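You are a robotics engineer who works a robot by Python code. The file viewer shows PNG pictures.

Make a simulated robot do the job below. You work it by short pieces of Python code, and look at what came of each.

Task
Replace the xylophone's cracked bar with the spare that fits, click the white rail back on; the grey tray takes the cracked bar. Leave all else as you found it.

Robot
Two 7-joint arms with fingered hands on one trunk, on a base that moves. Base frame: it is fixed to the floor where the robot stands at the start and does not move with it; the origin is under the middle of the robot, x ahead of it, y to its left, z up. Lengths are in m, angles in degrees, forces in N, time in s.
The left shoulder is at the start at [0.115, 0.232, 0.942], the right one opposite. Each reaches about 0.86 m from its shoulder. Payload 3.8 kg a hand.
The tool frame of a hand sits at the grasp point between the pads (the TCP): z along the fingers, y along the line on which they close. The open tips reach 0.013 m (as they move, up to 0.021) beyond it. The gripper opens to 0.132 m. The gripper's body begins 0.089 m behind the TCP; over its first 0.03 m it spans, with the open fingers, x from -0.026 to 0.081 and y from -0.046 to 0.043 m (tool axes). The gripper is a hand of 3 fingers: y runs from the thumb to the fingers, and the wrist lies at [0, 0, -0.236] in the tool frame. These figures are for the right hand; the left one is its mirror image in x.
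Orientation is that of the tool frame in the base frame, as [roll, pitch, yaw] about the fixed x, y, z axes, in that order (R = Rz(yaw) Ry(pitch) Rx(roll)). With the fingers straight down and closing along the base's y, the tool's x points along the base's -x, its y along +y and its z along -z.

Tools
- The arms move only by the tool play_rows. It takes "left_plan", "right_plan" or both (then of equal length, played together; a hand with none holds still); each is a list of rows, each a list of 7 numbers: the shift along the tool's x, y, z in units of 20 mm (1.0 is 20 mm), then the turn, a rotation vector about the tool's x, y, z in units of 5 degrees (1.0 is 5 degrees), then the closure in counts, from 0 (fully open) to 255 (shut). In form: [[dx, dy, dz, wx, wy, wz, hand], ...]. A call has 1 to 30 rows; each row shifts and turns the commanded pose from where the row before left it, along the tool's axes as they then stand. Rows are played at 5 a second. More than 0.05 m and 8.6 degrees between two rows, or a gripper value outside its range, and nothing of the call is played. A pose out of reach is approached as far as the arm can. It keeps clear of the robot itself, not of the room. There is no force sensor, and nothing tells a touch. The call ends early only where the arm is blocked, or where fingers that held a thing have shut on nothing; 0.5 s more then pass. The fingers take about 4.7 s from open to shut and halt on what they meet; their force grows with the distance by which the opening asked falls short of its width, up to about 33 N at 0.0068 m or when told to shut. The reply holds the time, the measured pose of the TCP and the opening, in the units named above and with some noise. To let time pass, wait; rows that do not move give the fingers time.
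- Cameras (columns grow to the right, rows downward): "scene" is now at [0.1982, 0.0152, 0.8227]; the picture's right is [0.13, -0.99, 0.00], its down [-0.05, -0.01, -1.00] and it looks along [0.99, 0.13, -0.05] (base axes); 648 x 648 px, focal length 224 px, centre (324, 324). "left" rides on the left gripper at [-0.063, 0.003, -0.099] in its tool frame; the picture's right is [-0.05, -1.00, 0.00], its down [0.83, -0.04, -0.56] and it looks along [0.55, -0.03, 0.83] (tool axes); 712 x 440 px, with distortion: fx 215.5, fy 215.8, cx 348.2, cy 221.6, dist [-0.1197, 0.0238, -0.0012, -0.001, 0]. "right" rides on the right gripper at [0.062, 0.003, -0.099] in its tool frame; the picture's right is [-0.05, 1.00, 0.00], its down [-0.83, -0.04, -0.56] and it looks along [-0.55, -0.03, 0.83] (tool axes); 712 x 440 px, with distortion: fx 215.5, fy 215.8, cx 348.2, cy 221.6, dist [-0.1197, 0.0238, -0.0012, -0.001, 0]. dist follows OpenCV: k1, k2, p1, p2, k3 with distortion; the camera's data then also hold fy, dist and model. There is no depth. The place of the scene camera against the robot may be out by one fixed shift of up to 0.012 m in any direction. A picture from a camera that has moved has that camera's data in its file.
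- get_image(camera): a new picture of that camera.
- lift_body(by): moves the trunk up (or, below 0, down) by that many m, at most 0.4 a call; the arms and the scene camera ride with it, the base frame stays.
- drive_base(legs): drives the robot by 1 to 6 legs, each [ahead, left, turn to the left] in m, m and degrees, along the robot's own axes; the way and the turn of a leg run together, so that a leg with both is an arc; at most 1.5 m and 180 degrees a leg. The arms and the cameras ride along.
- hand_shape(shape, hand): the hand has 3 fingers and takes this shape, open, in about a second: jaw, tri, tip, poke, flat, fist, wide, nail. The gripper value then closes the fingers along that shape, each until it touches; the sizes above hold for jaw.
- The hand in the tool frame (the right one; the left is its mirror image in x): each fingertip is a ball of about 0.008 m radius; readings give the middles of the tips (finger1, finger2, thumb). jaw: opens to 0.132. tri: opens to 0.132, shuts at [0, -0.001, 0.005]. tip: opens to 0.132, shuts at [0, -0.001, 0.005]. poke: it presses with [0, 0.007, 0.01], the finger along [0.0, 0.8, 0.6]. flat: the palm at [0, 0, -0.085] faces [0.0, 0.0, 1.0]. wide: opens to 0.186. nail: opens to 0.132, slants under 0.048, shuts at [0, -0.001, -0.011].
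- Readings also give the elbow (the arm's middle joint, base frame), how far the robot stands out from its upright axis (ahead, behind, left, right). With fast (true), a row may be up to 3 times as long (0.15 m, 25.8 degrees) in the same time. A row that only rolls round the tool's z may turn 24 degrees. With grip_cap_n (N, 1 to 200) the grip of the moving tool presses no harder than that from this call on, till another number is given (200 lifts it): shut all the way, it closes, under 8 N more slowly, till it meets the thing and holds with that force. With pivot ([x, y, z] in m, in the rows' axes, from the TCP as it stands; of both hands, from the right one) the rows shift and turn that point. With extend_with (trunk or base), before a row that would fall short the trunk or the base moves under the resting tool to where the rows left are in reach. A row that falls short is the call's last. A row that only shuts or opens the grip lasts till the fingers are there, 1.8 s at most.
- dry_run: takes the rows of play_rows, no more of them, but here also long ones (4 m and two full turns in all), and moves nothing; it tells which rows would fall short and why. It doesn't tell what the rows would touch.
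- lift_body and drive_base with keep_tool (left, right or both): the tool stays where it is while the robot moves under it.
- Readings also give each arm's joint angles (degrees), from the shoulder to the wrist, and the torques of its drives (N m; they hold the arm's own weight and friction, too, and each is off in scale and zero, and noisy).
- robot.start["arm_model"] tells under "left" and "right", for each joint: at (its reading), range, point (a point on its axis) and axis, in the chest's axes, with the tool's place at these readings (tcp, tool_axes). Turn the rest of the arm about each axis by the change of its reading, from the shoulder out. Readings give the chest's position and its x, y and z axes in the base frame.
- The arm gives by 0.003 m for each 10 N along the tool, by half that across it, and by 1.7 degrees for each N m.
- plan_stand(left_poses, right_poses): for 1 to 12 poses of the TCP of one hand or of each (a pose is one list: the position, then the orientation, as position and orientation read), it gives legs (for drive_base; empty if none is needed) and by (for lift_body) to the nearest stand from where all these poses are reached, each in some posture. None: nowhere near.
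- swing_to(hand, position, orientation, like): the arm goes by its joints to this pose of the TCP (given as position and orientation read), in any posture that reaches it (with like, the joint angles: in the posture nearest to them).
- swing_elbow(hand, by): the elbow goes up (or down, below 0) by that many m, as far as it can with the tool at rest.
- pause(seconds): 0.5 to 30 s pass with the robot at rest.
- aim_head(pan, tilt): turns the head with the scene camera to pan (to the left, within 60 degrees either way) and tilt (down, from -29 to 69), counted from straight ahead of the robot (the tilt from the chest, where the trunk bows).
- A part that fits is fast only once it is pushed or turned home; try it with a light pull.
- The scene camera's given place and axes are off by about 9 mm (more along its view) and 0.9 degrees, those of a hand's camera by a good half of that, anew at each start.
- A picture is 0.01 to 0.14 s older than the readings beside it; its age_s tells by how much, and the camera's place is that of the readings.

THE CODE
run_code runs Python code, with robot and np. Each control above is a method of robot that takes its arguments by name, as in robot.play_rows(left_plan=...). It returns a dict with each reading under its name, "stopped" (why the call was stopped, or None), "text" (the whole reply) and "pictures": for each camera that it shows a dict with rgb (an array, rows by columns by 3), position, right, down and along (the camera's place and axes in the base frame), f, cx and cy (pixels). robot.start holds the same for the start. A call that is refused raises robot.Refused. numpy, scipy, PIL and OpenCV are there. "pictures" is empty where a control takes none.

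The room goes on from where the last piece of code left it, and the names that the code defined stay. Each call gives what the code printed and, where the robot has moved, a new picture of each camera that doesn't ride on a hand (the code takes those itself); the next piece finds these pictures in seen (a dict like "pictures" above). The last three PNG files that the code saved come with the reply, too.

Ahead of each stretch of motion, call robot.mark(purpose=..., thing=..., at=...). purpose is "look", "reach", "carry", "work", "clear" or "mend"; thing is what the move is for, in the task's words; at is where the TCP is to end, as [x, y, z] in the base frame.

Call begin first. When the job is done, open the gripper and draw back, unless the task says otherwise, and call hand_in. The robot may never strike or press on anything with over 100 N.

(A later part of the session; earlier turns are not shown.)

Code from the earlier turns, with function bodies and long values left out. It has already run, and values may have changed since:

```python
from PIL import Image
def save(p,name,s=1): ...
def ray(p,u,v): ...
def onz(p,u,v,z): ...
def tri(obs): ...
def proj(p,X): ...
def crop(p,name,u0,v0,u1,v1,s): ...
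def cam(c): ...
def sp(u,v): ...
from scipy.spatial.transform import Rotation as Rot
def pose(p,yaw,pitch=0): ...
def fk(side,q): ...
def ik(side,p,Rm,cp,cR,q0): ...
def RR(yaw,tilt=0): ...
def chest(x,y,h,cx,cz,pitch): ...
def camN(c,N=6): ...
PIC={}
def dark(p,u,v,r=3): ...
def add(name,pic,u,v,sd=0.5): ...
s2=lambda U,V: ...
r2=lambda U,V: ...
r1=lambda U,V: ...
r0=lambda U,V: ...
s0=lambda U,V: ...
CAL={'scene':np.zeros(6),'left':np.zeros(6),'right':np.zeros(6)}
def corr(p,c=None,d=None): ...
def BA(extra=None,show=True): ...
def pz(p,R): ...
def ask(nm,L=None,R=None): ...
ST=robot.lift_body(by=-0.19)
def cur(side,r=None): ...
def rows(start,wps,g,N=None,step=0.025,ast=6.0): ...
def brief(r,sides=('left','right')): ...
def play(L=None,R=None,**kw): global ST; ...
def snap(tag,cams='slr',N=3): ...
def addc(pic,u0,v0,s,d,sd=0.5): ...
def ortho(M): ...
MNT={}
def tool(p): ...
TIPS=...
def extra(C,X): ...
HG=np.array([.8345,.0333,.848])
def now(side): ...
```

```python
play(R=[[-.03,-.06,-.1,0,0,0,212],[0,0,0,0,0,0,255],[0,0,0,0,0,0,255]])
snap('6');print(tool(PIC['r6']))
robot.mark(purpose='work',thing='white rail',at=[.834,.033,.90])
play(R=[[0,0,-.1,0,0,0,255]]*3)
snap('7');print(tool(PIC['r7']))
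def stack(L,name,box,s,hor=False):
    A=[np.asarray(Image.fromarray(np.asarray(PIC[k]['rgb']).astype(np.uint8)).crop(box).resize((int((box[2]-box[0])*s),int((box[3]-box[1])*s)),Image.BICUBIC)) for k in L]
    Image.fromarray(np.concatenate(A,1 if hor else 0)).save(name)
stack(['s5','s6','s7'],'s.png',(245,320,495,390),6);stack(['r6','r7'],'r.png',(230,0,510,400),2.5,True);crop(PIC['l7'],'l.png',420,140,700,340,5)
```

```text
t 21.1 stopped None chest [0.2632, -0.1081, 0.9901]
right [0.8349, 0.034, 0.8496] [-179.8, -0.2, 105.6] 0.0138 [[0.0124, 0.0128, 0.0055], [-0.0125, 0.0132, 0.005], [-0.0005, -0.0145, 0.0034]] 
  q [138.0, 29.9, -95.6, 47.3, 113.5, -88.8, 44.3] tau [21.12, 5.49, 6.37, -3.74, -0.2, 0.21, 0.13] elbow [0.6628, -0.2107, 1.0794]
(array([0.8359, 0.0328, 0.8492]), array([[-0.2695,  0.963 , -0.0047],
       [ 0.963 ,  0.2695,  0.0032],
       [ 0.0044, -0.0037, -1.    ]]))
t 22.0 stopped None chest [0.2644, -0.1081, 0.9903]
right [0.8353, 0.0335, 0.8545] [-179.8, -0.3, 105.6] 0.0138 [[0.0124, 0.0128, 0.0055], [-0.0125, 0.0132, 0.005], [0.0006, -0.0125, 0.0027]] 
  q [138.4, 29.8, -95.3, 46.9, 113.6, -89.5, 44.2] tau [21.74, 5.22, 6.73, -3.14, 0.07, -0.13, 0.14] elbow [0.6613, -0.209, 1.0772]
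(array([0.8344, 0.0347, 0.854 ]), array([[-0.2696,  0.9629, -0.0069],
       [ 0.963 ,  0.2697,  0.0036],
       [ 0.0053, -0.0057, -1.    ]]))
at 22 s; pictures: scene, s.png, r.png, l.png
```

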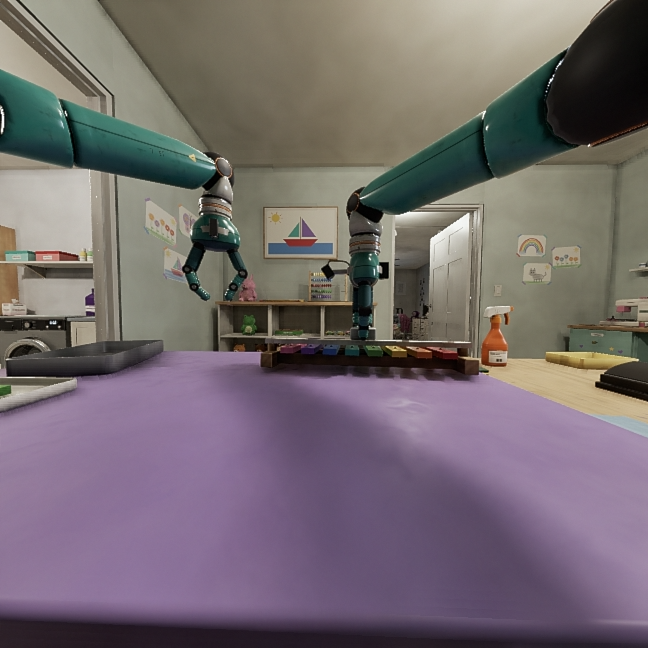

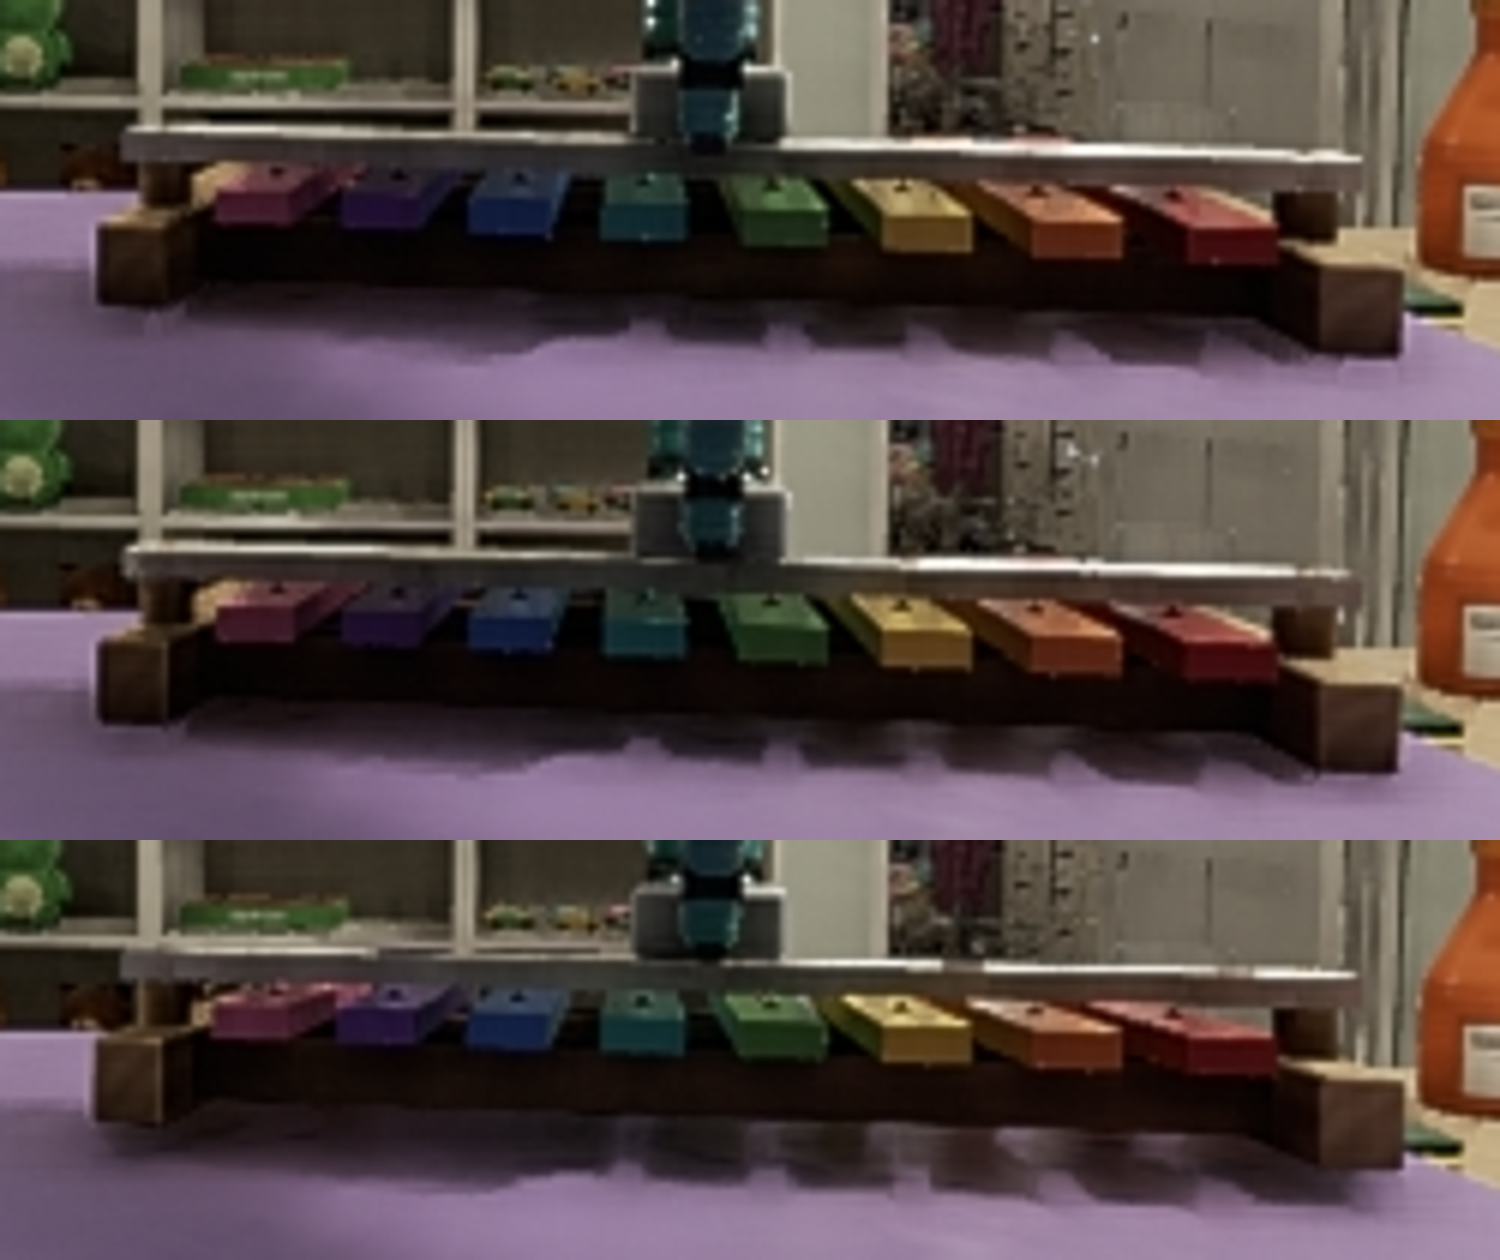

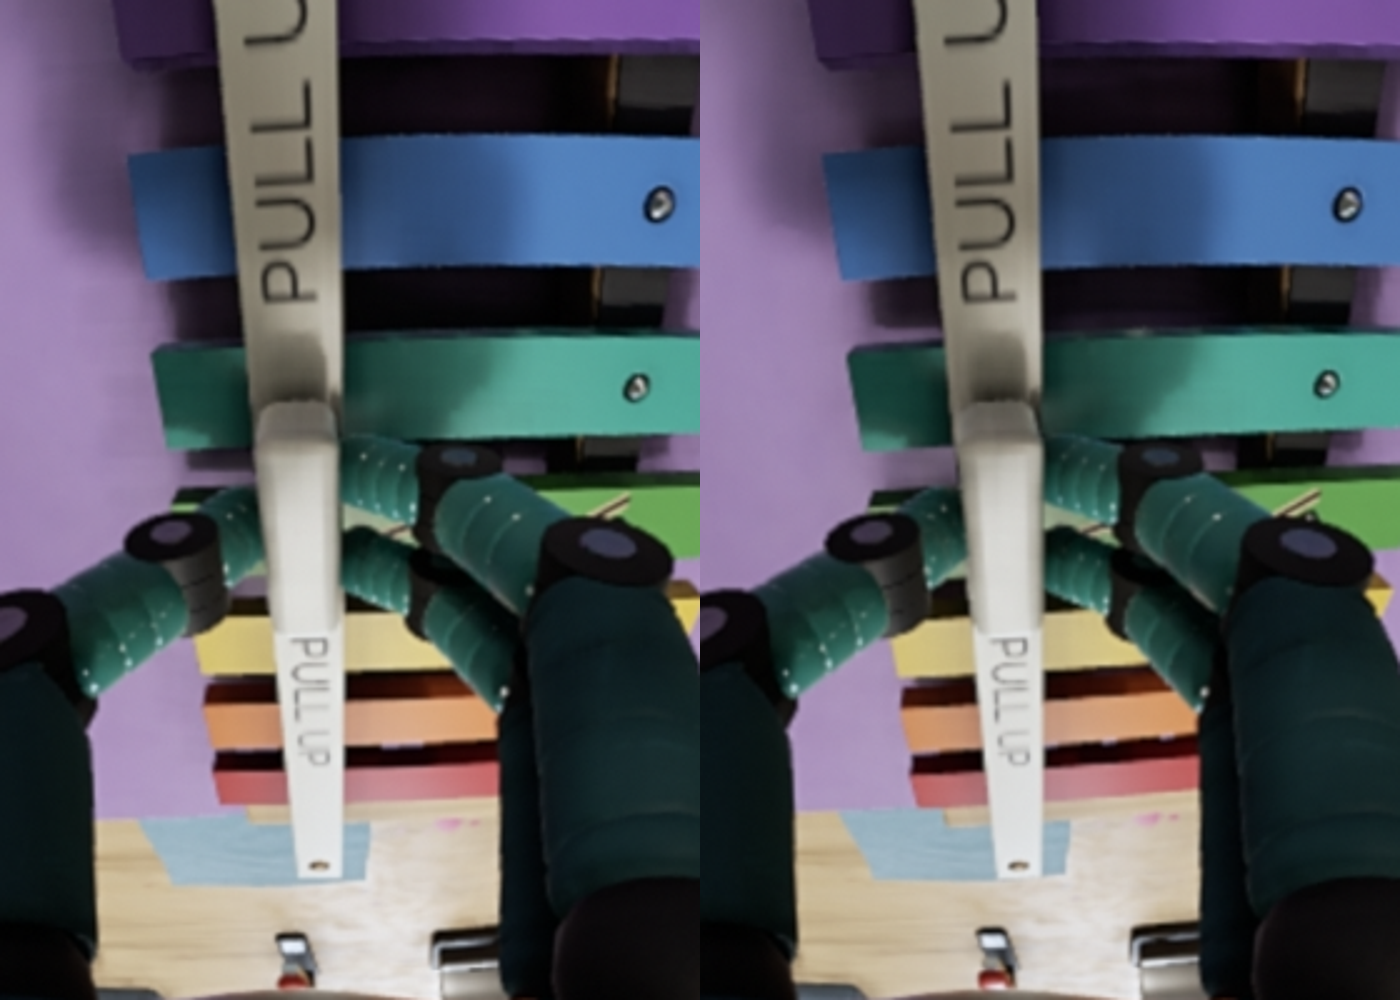

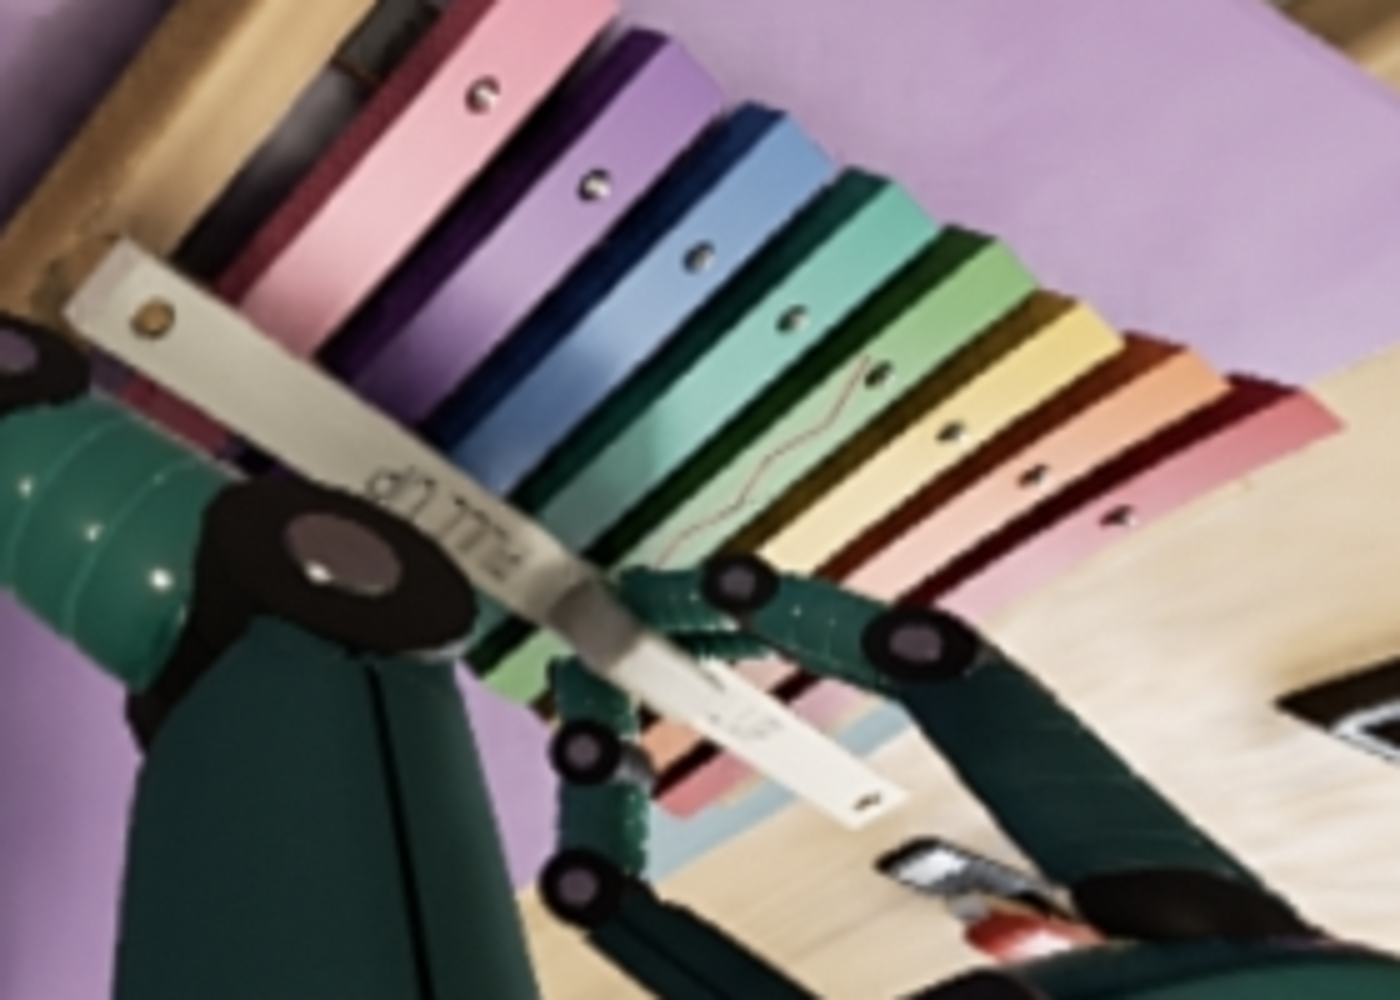

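```python
fw=np.array([np.cos(np.radians(15.6)),np.sin(np.radians(15.6)),0]);lf=np.array([-fw[1],fw[0],0]);up=np.array([0,0,1.])
RC=np.array([.834,.0332,0])
RH=RR(15.6)@Rot.from_euler('x',15,degrees=True).as_matrix();print(RH[:,2]@lf)
HP=RC+fw*.047+lf*(.1025-.0055)
LP=rows(now('left'),[(HP+lf*.06-fw*.005+up*.895,RH),(HP+up*.852,RH)],250,N=12)
RP=[[0,0,.1,0,0,0,255]]*3+[[0,0,0,0,0,0,255]]*9
d=robot.dry_run(left_plan=LP,right_plan=RP);print(d['text'])
if RH[:,2]@lf<0 and 'every row' in d['text']:
    robot.mark(purpose='reach',thing='xylophone (hold it down)',at=(HP+up*.833).tolist())
    play(LP,RP);snap('8');print(tool(PIC['l8']))
    crop(PIC['s8'],'s.png',245,200,495,390,6);save(PIC['l8'],'l.png',2);save(PIC['r8'],'r.png',2)
```

```text
-0.2588190451025207
every row is in reach
left fingertips at the last pose, as now bent (base frame): [[0.859, 0.16, 0.841], [0.835, 0.153, 0.841], [0.858, 0.117, 0.853]]
right fingertips at the last pose, as now bent (base frame): [[0.843, 0.049, 0.845], [0.85, 0.026, 0.844], [0.821, 0.031, 0.847]]
t 24.9 stopped None chest [0.2642, -0.1081, 0.9903]
left [0.8523, 0.1381, 0.8514] [-165.1, -0.3, -164.4] 0.0017 [[-0.0127, 0.0094, 0.0058], [0.0118, 0.0082, 0.006], [0.0004, -0.0106, 0.004]] 
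  q [126.4, 40.5, -74.1, 43.5, -74.7, 89.8, -57.2] tau [19.41, 5.27, 4.15, -0.02, 0.1, -0.23, 0.06] elbow [0.5432, 0.2541, 1.0379]
right [0.8351, 0.0343, 0.8498] [-179.9, -0.2, 105.6] 0.0139 [[0.0124, 0.0128, 0.0055], [-0.0125, 0.0132, 0.005], [0.0006, -0.0125, 0.0027]] 
  q [138.0, 30.0, -95.3, 47.5, 113.2, -88.8, 44.5] tau [20.54, 5.87, 6.47, -3.15, -0.05, 0.25, 0.16] elbow [0.6635, -0.2128, 1.0803]
(array([0.8534, 0.1382, 0.8508]), array([[-0.9628, -0.2617,  0.067 ],
       [-0.2701,  0.9299, -0.2496],
       [ 0.003 , -0.2584, -0.966 ]]))
at 25 s; pictures: scene, s.png, l.png, r.png
```

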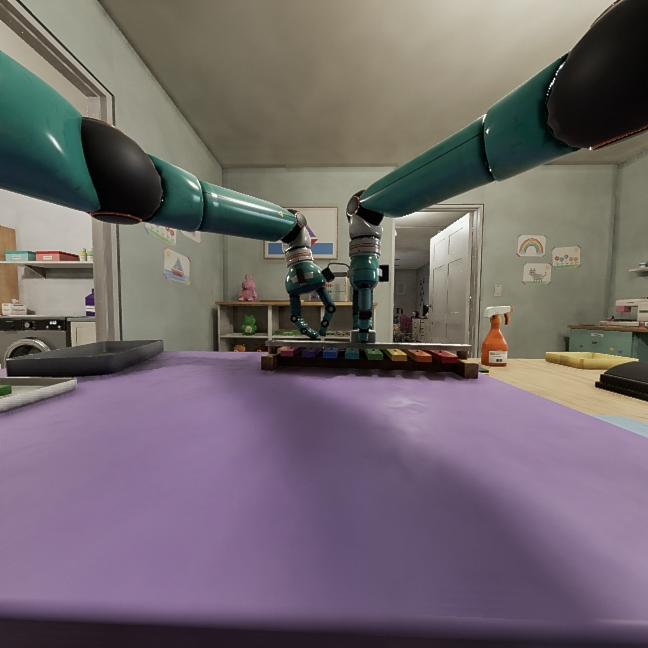

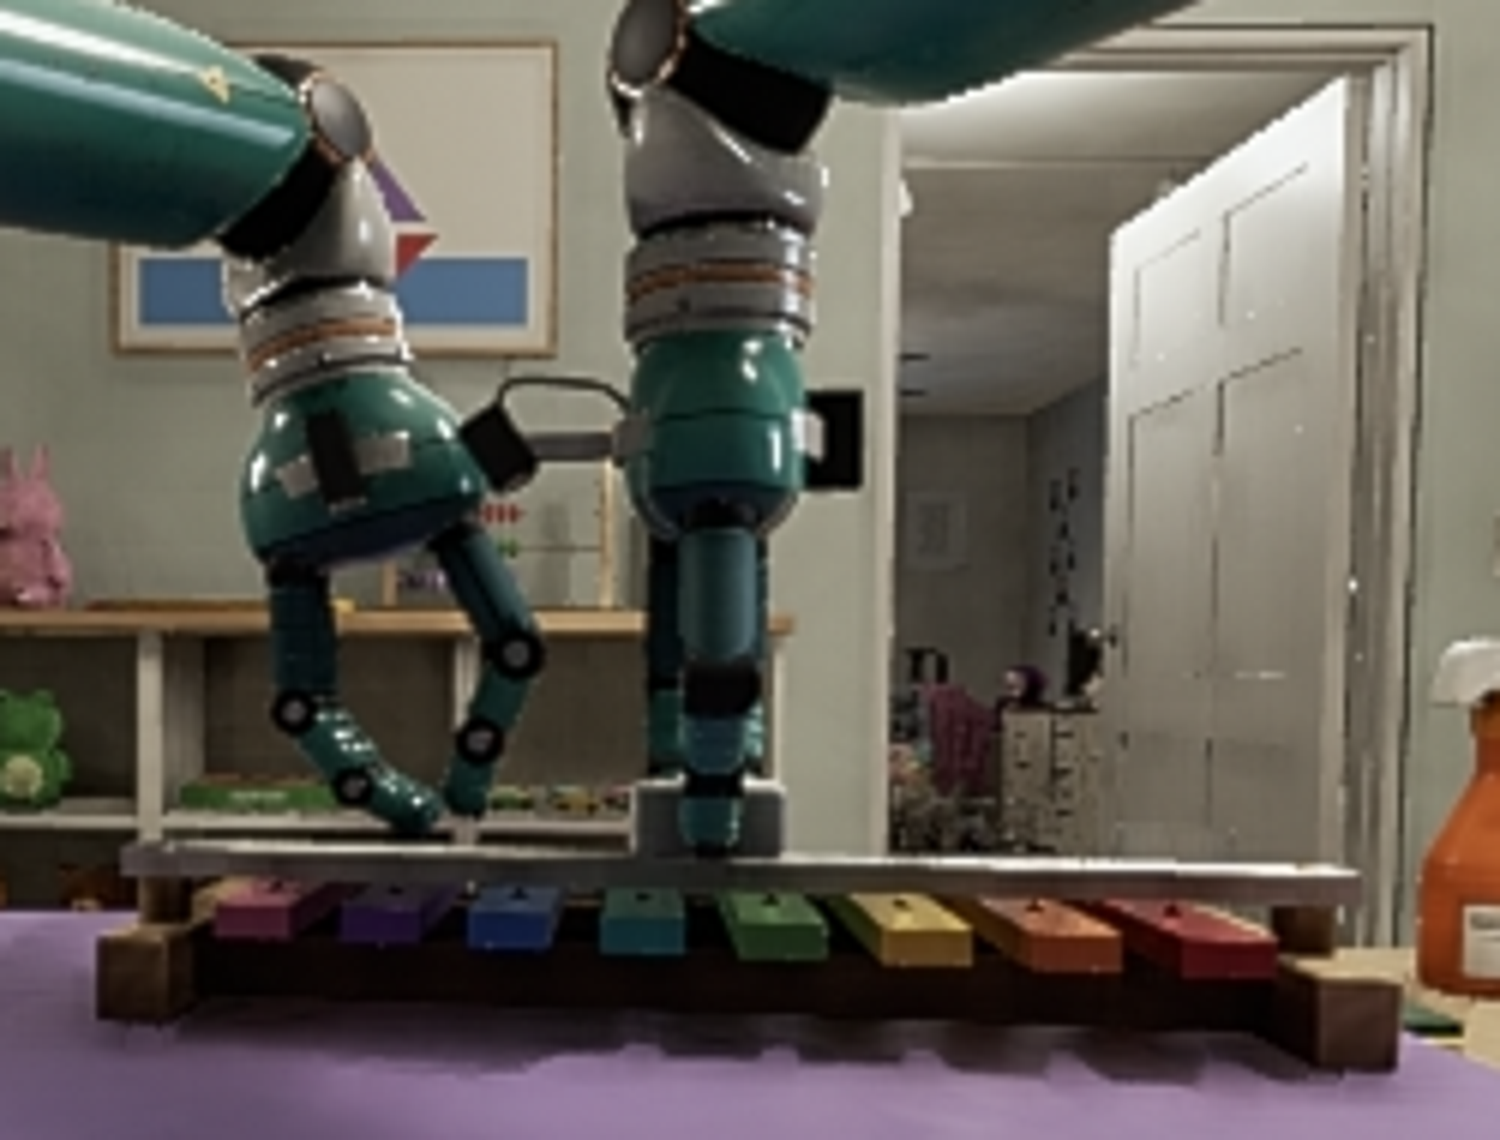

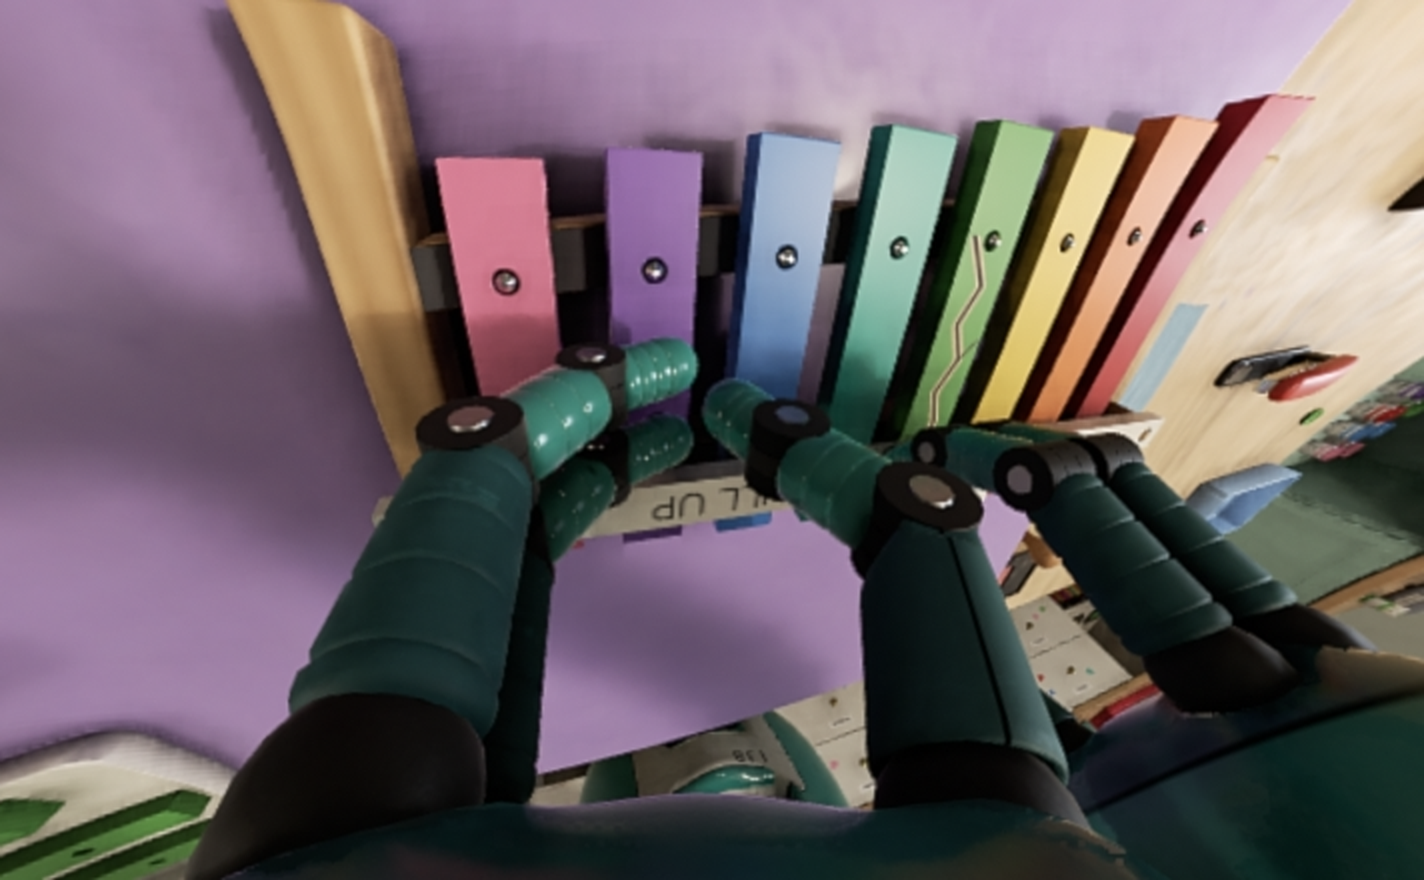

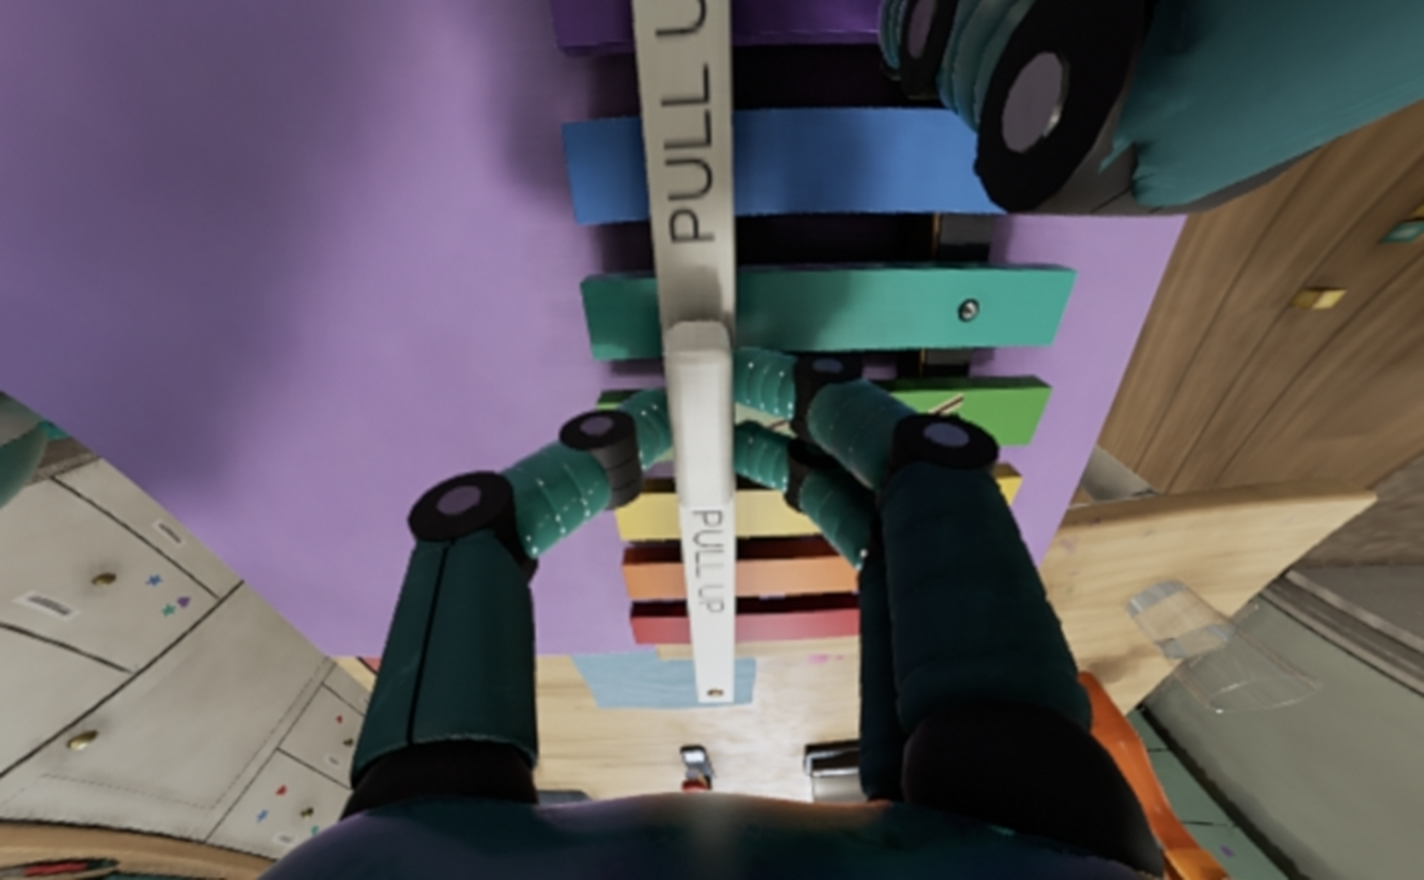

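```python
def rel(side,dw,g,N,rv=(0,0,0)):
    P,R=now(side)
    return rows((P,R),[(P+np.array(dw),Rot.from_rotvec(np.radians(rv)).as_matrix()@R)],g,N=N)
robot.mark(purpose='work',thing='xylophone (hold it down)',at=(HP+up*.833).tolist())
play(L=rel('left',-up*.020+lf*.001,255,6))
snap('9');print(tool(PIC['l9'])[0])
robot.mark(purpose='work',thing='white rail',at=[.834,.033,.90])
play(R=[[0,0,-.1,0,0,0,255]]*5);brief(ST,['left'])
snap('10')
stack(['s8','s9','s10'],'s.png',(245,320,495,390),6);stack(['r9','r10'],'r.png',(230,0,510,400),2.5,True);stack(['l9','l10'],'l.png',(150,40,670,290),2.5)
```

```text
t 26.5 stopped None chest [0.2641, -0.1082, 0.9903]
left [0.8517, 0.1394, 0.8321] [-165.0, -0.3, -164.4] 0.0 [[-0.0118, 0.0018, 0.0036], [0.012, 0.002, 0.004], [0.0008, -0.0048, 0.002]] 
  q [124.5, 41.1, -74.2, 45.7, -75.1, 87.8, -56.6] tau [18.14, 4.03, 3.85, -0.46, 0.05, 0.13, -0.06] elbow [0.5466, 0.2548, 1.0274]
[0.8533 0.1386 0.8317]
t 28.9 stopped None chest [0.2639, -0.1082, 0.9903]
right [0.8334, 0.0342, 0.8597] [-179.8, -0.2, 105.6] 0.0139 [[0.0116, 0.0127, 0.0036], [-0.0117, 0.0134, 0.0036], [0.0006, -0.0125, 0.0027]] 
  q [138.6, 29.7, -94.7, 46.5, 113.3, -90.1, 44.0] tau [18.71, 5.36, 5.57, -2.65, -0.14, 0.11, 0.19] elbow [0.6612, -0.2106, 1.0843]
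t 28.9 stopped None chest [0.2639, -0.1082, 0.9903]
left [0.8516, 0.1396, 0.8319] [-165.1, -0.3, -164.4] 0.0 [[-0.0118, 0.0018, 0.0036], [0.0121, 0.0026, 0.0039], [0.0008, -0.0048, 0.002]] 
  q [124.5, 41.0, -74.2, 45.6, -75.1, 87.9, -56.7] tau [18.07, 4.27, 3.55, 0.04, -0.02, 0.0, -0.02] elbow [0.5466, 0.2548, 1.0274]
at 29 s; pictures: scene, s.png, r.png, l.png
```

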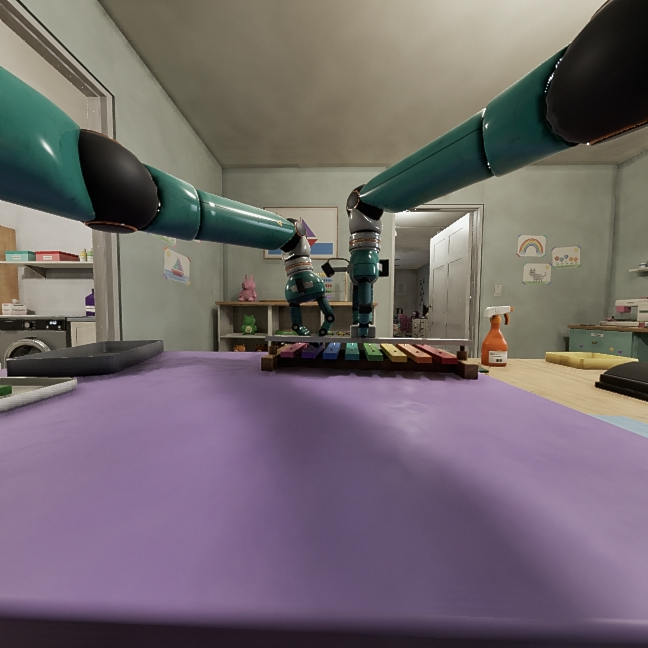

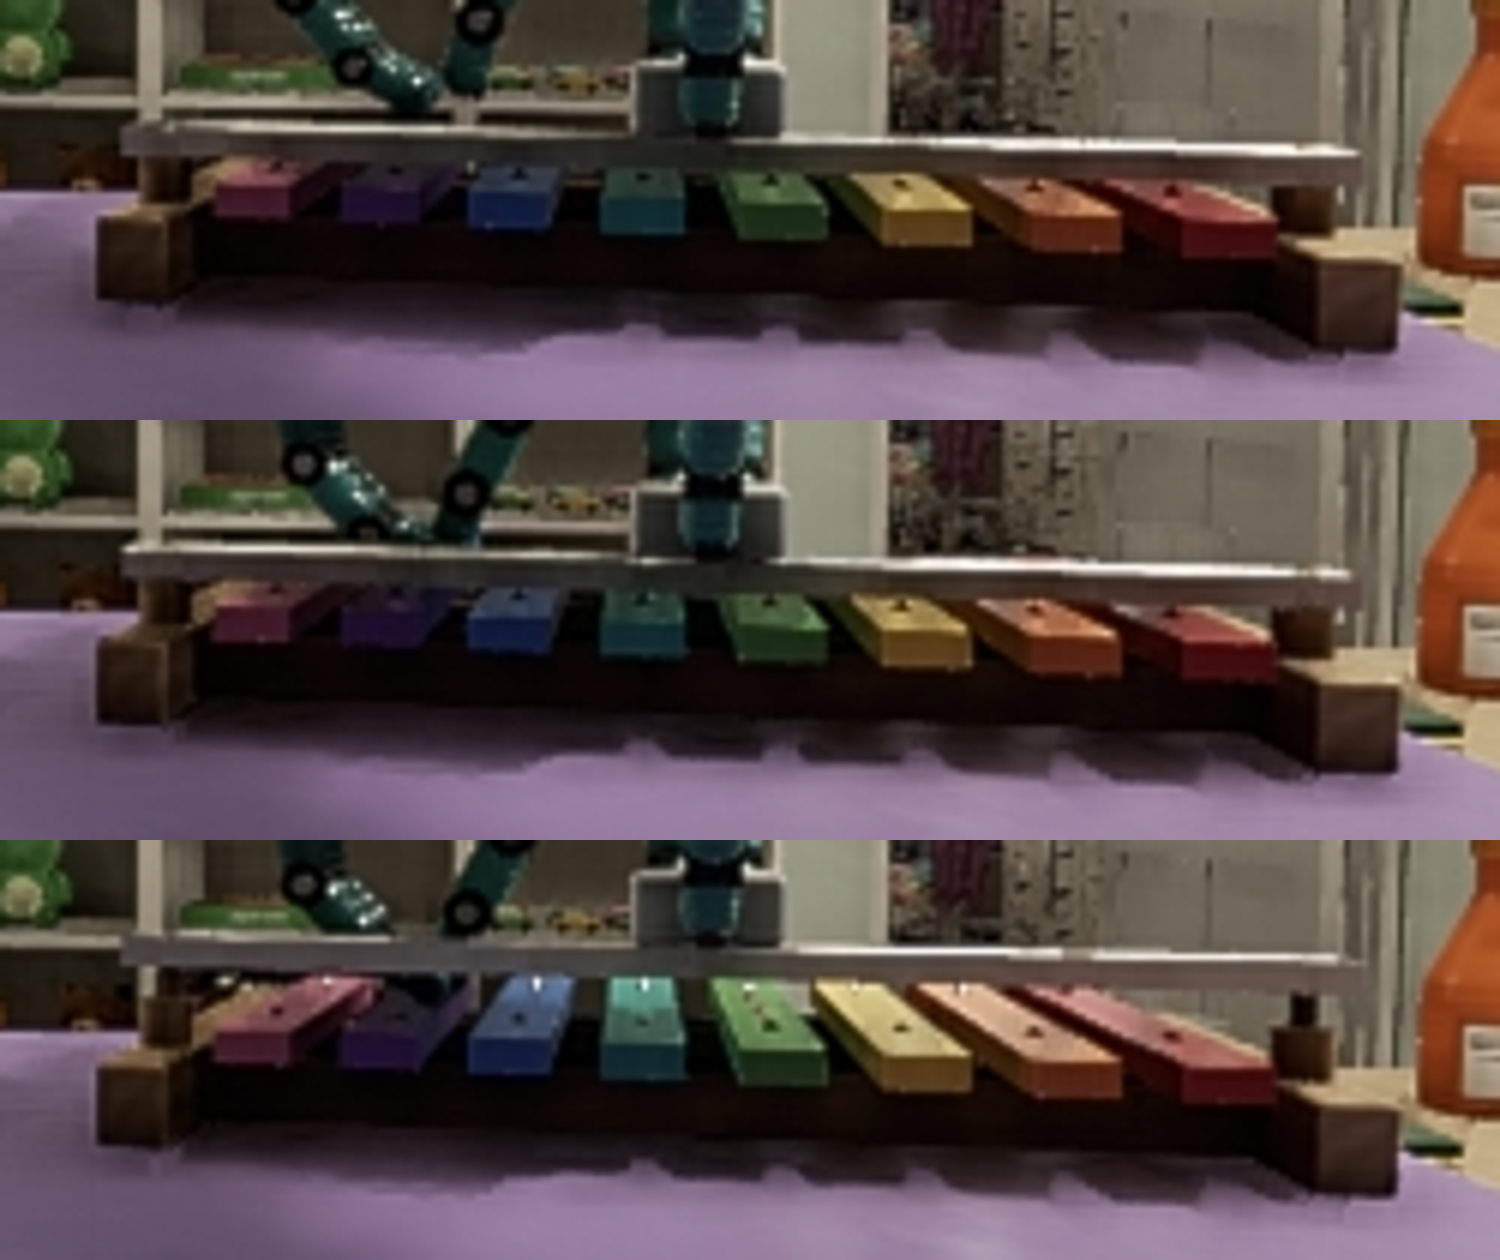

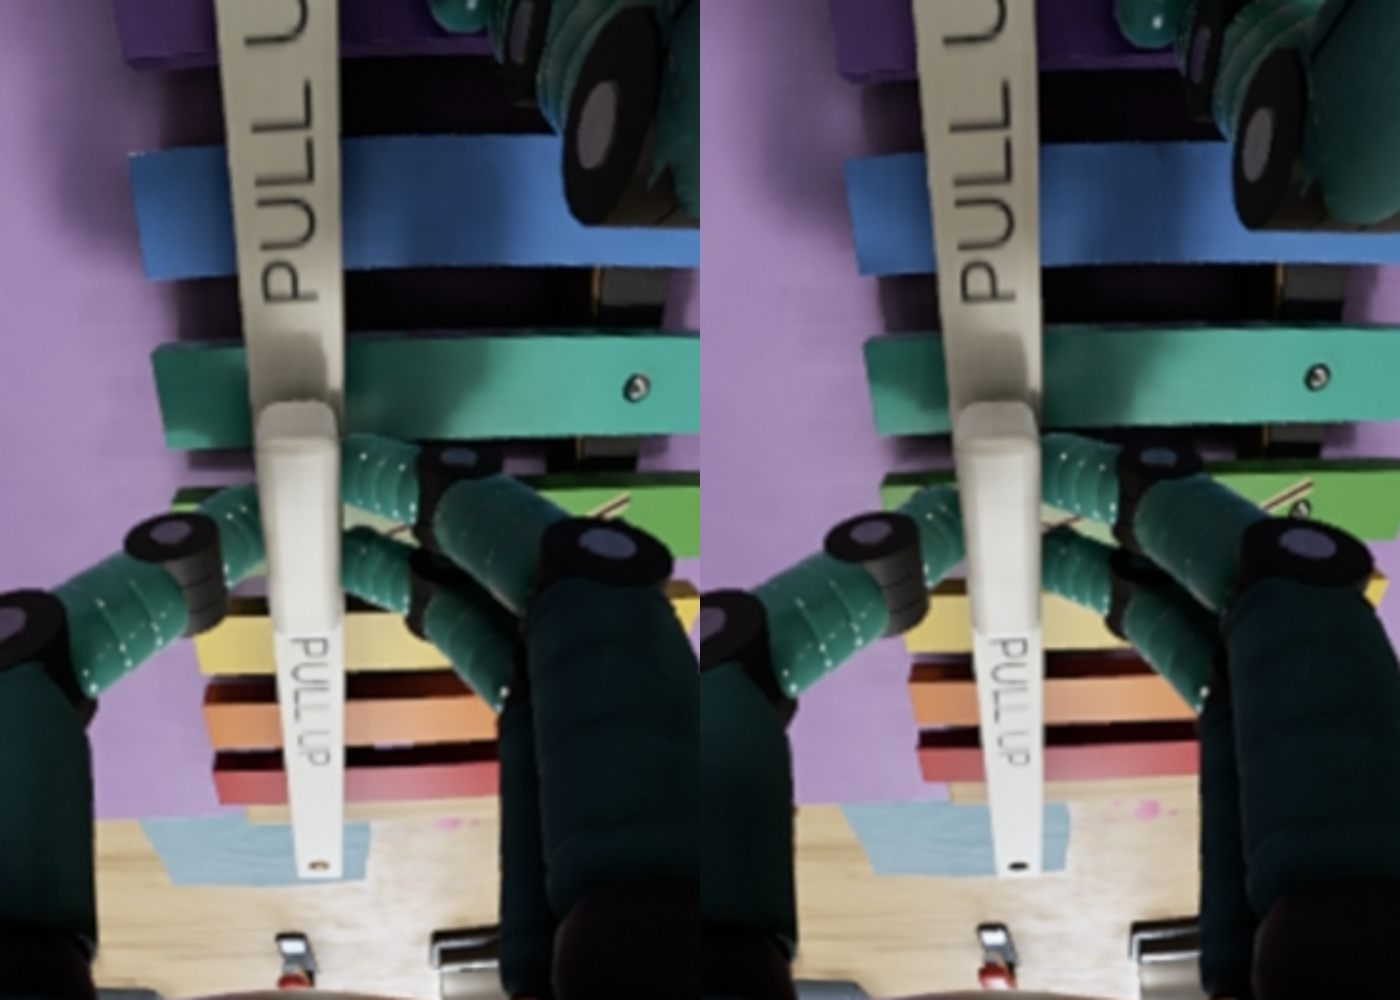

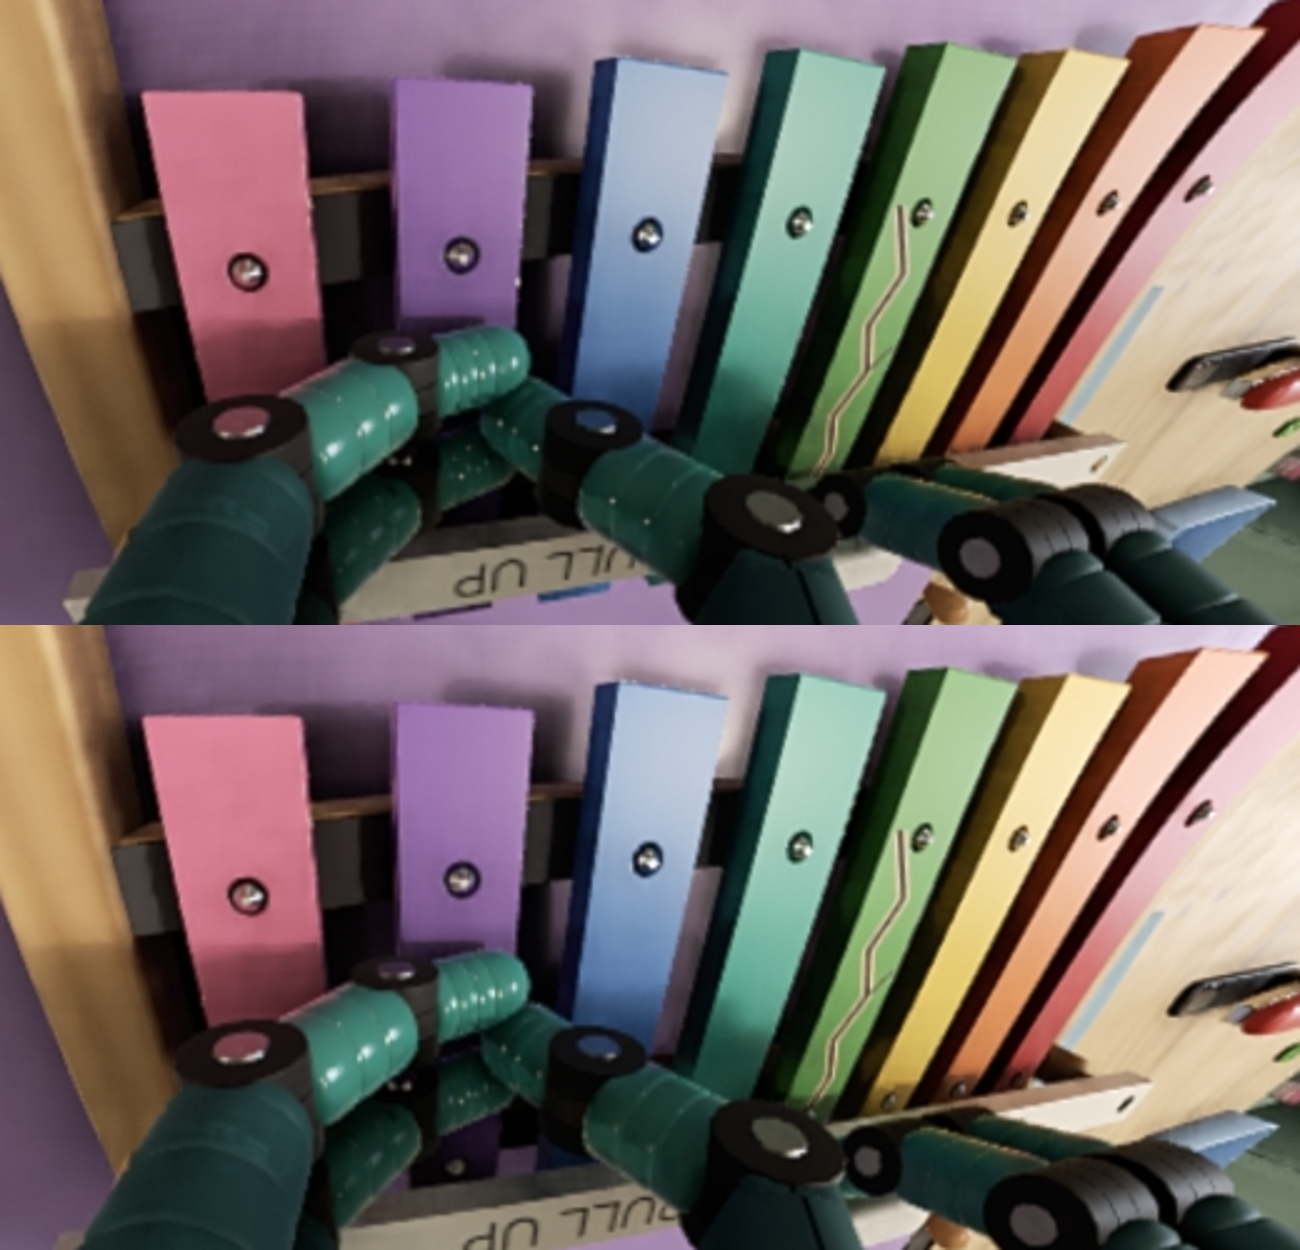

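```python
robot.mark(purpose='carry',thing='white rail',at=[.82,-.02,.92])
play(rel('left',up*.022,235,4),[[0,0,-.15,0,0,0,255]]*4)
snap('11')
crop(PIC['s11'],'s.png',245,290,495,390,6);save(PIC['l11'],'l.png',2);save(PIC['r11'],'r.png',2)
q=np.array(ST['left_joint angles'])
for h in (0,-5,-10,-15):
    cp,cR=chest(.2069,-.1228,h,0.058,.99,33.3)
    print(h,[(nm,ik('left',p,R,cp,cR,q)) for nm,p,R in [('green',[.883,.026,.825],RR(15.6)),('green up',[.883,.026,.88],RR(15.6)),('tray',[.665,.585,.80],RR(40)),('trayup',[.665,.585,.87],RR(40)),('spare',[.376,.44,.80],RR(111.7)),('spare2',[.376,.44,.80],RR(-68.3))]])
```

```text
t 30.2 stopped None chest [0.2641, -0.1082, 0.9903]
left [0.8515, 0.1384, 0.8541] [-165.0, -0.3, -164.4] 0.012 [[-0.0119, 0.0147, 0.0047], [0.0122, 0.0141, 0.0057], [-0.0001, -0.0148, 0.0043]] 
  q [126.5, 40.7, -73.9, 43.6, -74.7, 90.1, -57.2] tau [19.23, 4.74, 4.39, 0.19, 0.1, -0.1, 0.04] elbow [0.5447, 0.2523, 1.0396]
right [0.8329, 0.0333, 0.8712] [-179.8, -0.3, 105.6] 0.0139 [[0.0116, 0.0127, 0.0036], [-0.0117, 0.0134, 0.0036], [0.0006, -0.0125, 0.0027]] 
  q [139.4, 29.7, -94.2, 45.7, 113.3, -91.4, 43.7] tau [19.11, 5.15, 5.04, -2.6, -0.11, 0.11, 0.22] elbow [0.6603, -0.208, 1.0882]
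0 [('green', (array([127.,  45., -81.,  53., -81.,  93., -38.]), 0.0)), ('green up', (array([132.,  44., -80.,  49., -80.,  98., -40.]), 0.0)), ('tray', (array([105., 101., -87.,  47., -69.,  86., -80.]), 0.0)), ('trayup', (array([115., 100., -82.,  41., -79.,  97., -82.]), 0.0)), ('spare', (array([ 85., 147., -90., 115., -61.,  69.,   3.]), 5.19)), ('spare2', (array([  91.,  147.,  -91.,  117.,  -66.,   73., -172.]), 5.21))]
-5 [('green', (array([125.,  55., -81.,  63., -81.,  92., -34.]), 0.0)), ('green up', (array([130.,  55., -80.,  59., -80.,  98., -36.]), 0.0)), ('tray', (array([105., 109., -95.,  49., -63.,  83., -83.]), 0.0)), ('trayup', (array([113., 108., -86.,  43., -75.,  96., -83.]), 0.0)), ('spare', (array([ -13.,  147.,  -90.,  114.,   58.,   67., -112.]), 5.27)), ('spare2', (array([  83.,  147.,  -94.,  114.,  -63.,   69., -172.]), 7.53))]
-10 [('green', (array([123.,  65., -80.,  71., -81.,  92., -31.]), 0.0)), ('green up', (array([128.,  65., -79.,  67., -79.,  98., -32.]), 0.0)), ('tray', (array([ 109.,  115., -104.,   50.,  -59.,   81.,  -85.]), 0.0)), ('trayup', (array([115., 115., -92.,  44., -72.,  95., -86.]), 0.0)), ('spare', (array([ -29.,  147.,  -90.,  119.,   69.,   74., -120.]), 2.6)), ('spare2', (array([  70.,  147.,  -97.,  115.,  -60.,   59., -172.]), 9.46))]
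-15 [('green', (array([121.,  74., -80.,  78., -80.,  91., -29.]), 0.0)), ('green up', (array([126.,  74., -78.,  74., -79.,  98., -30.]), 0.0)), ('tray', (array([ 116.,  122., -114.,   48.,  -59.,   81.,  -88.]), 0.0)), ('trayup', (array([118., 122., -98.,  42., -72.,  94., -89.]), 0.0)), ('spare', (array([ -17.,  147.,  -99.,  122.,   64.,   62., -117.]), 0.0)), ('spare2', (array([ -17.,  147.,  -98.,  122., -116.,  -63., -117.]), 0.0))]
at 30 s; pictures: scene, s.png, l.png, r.png
```

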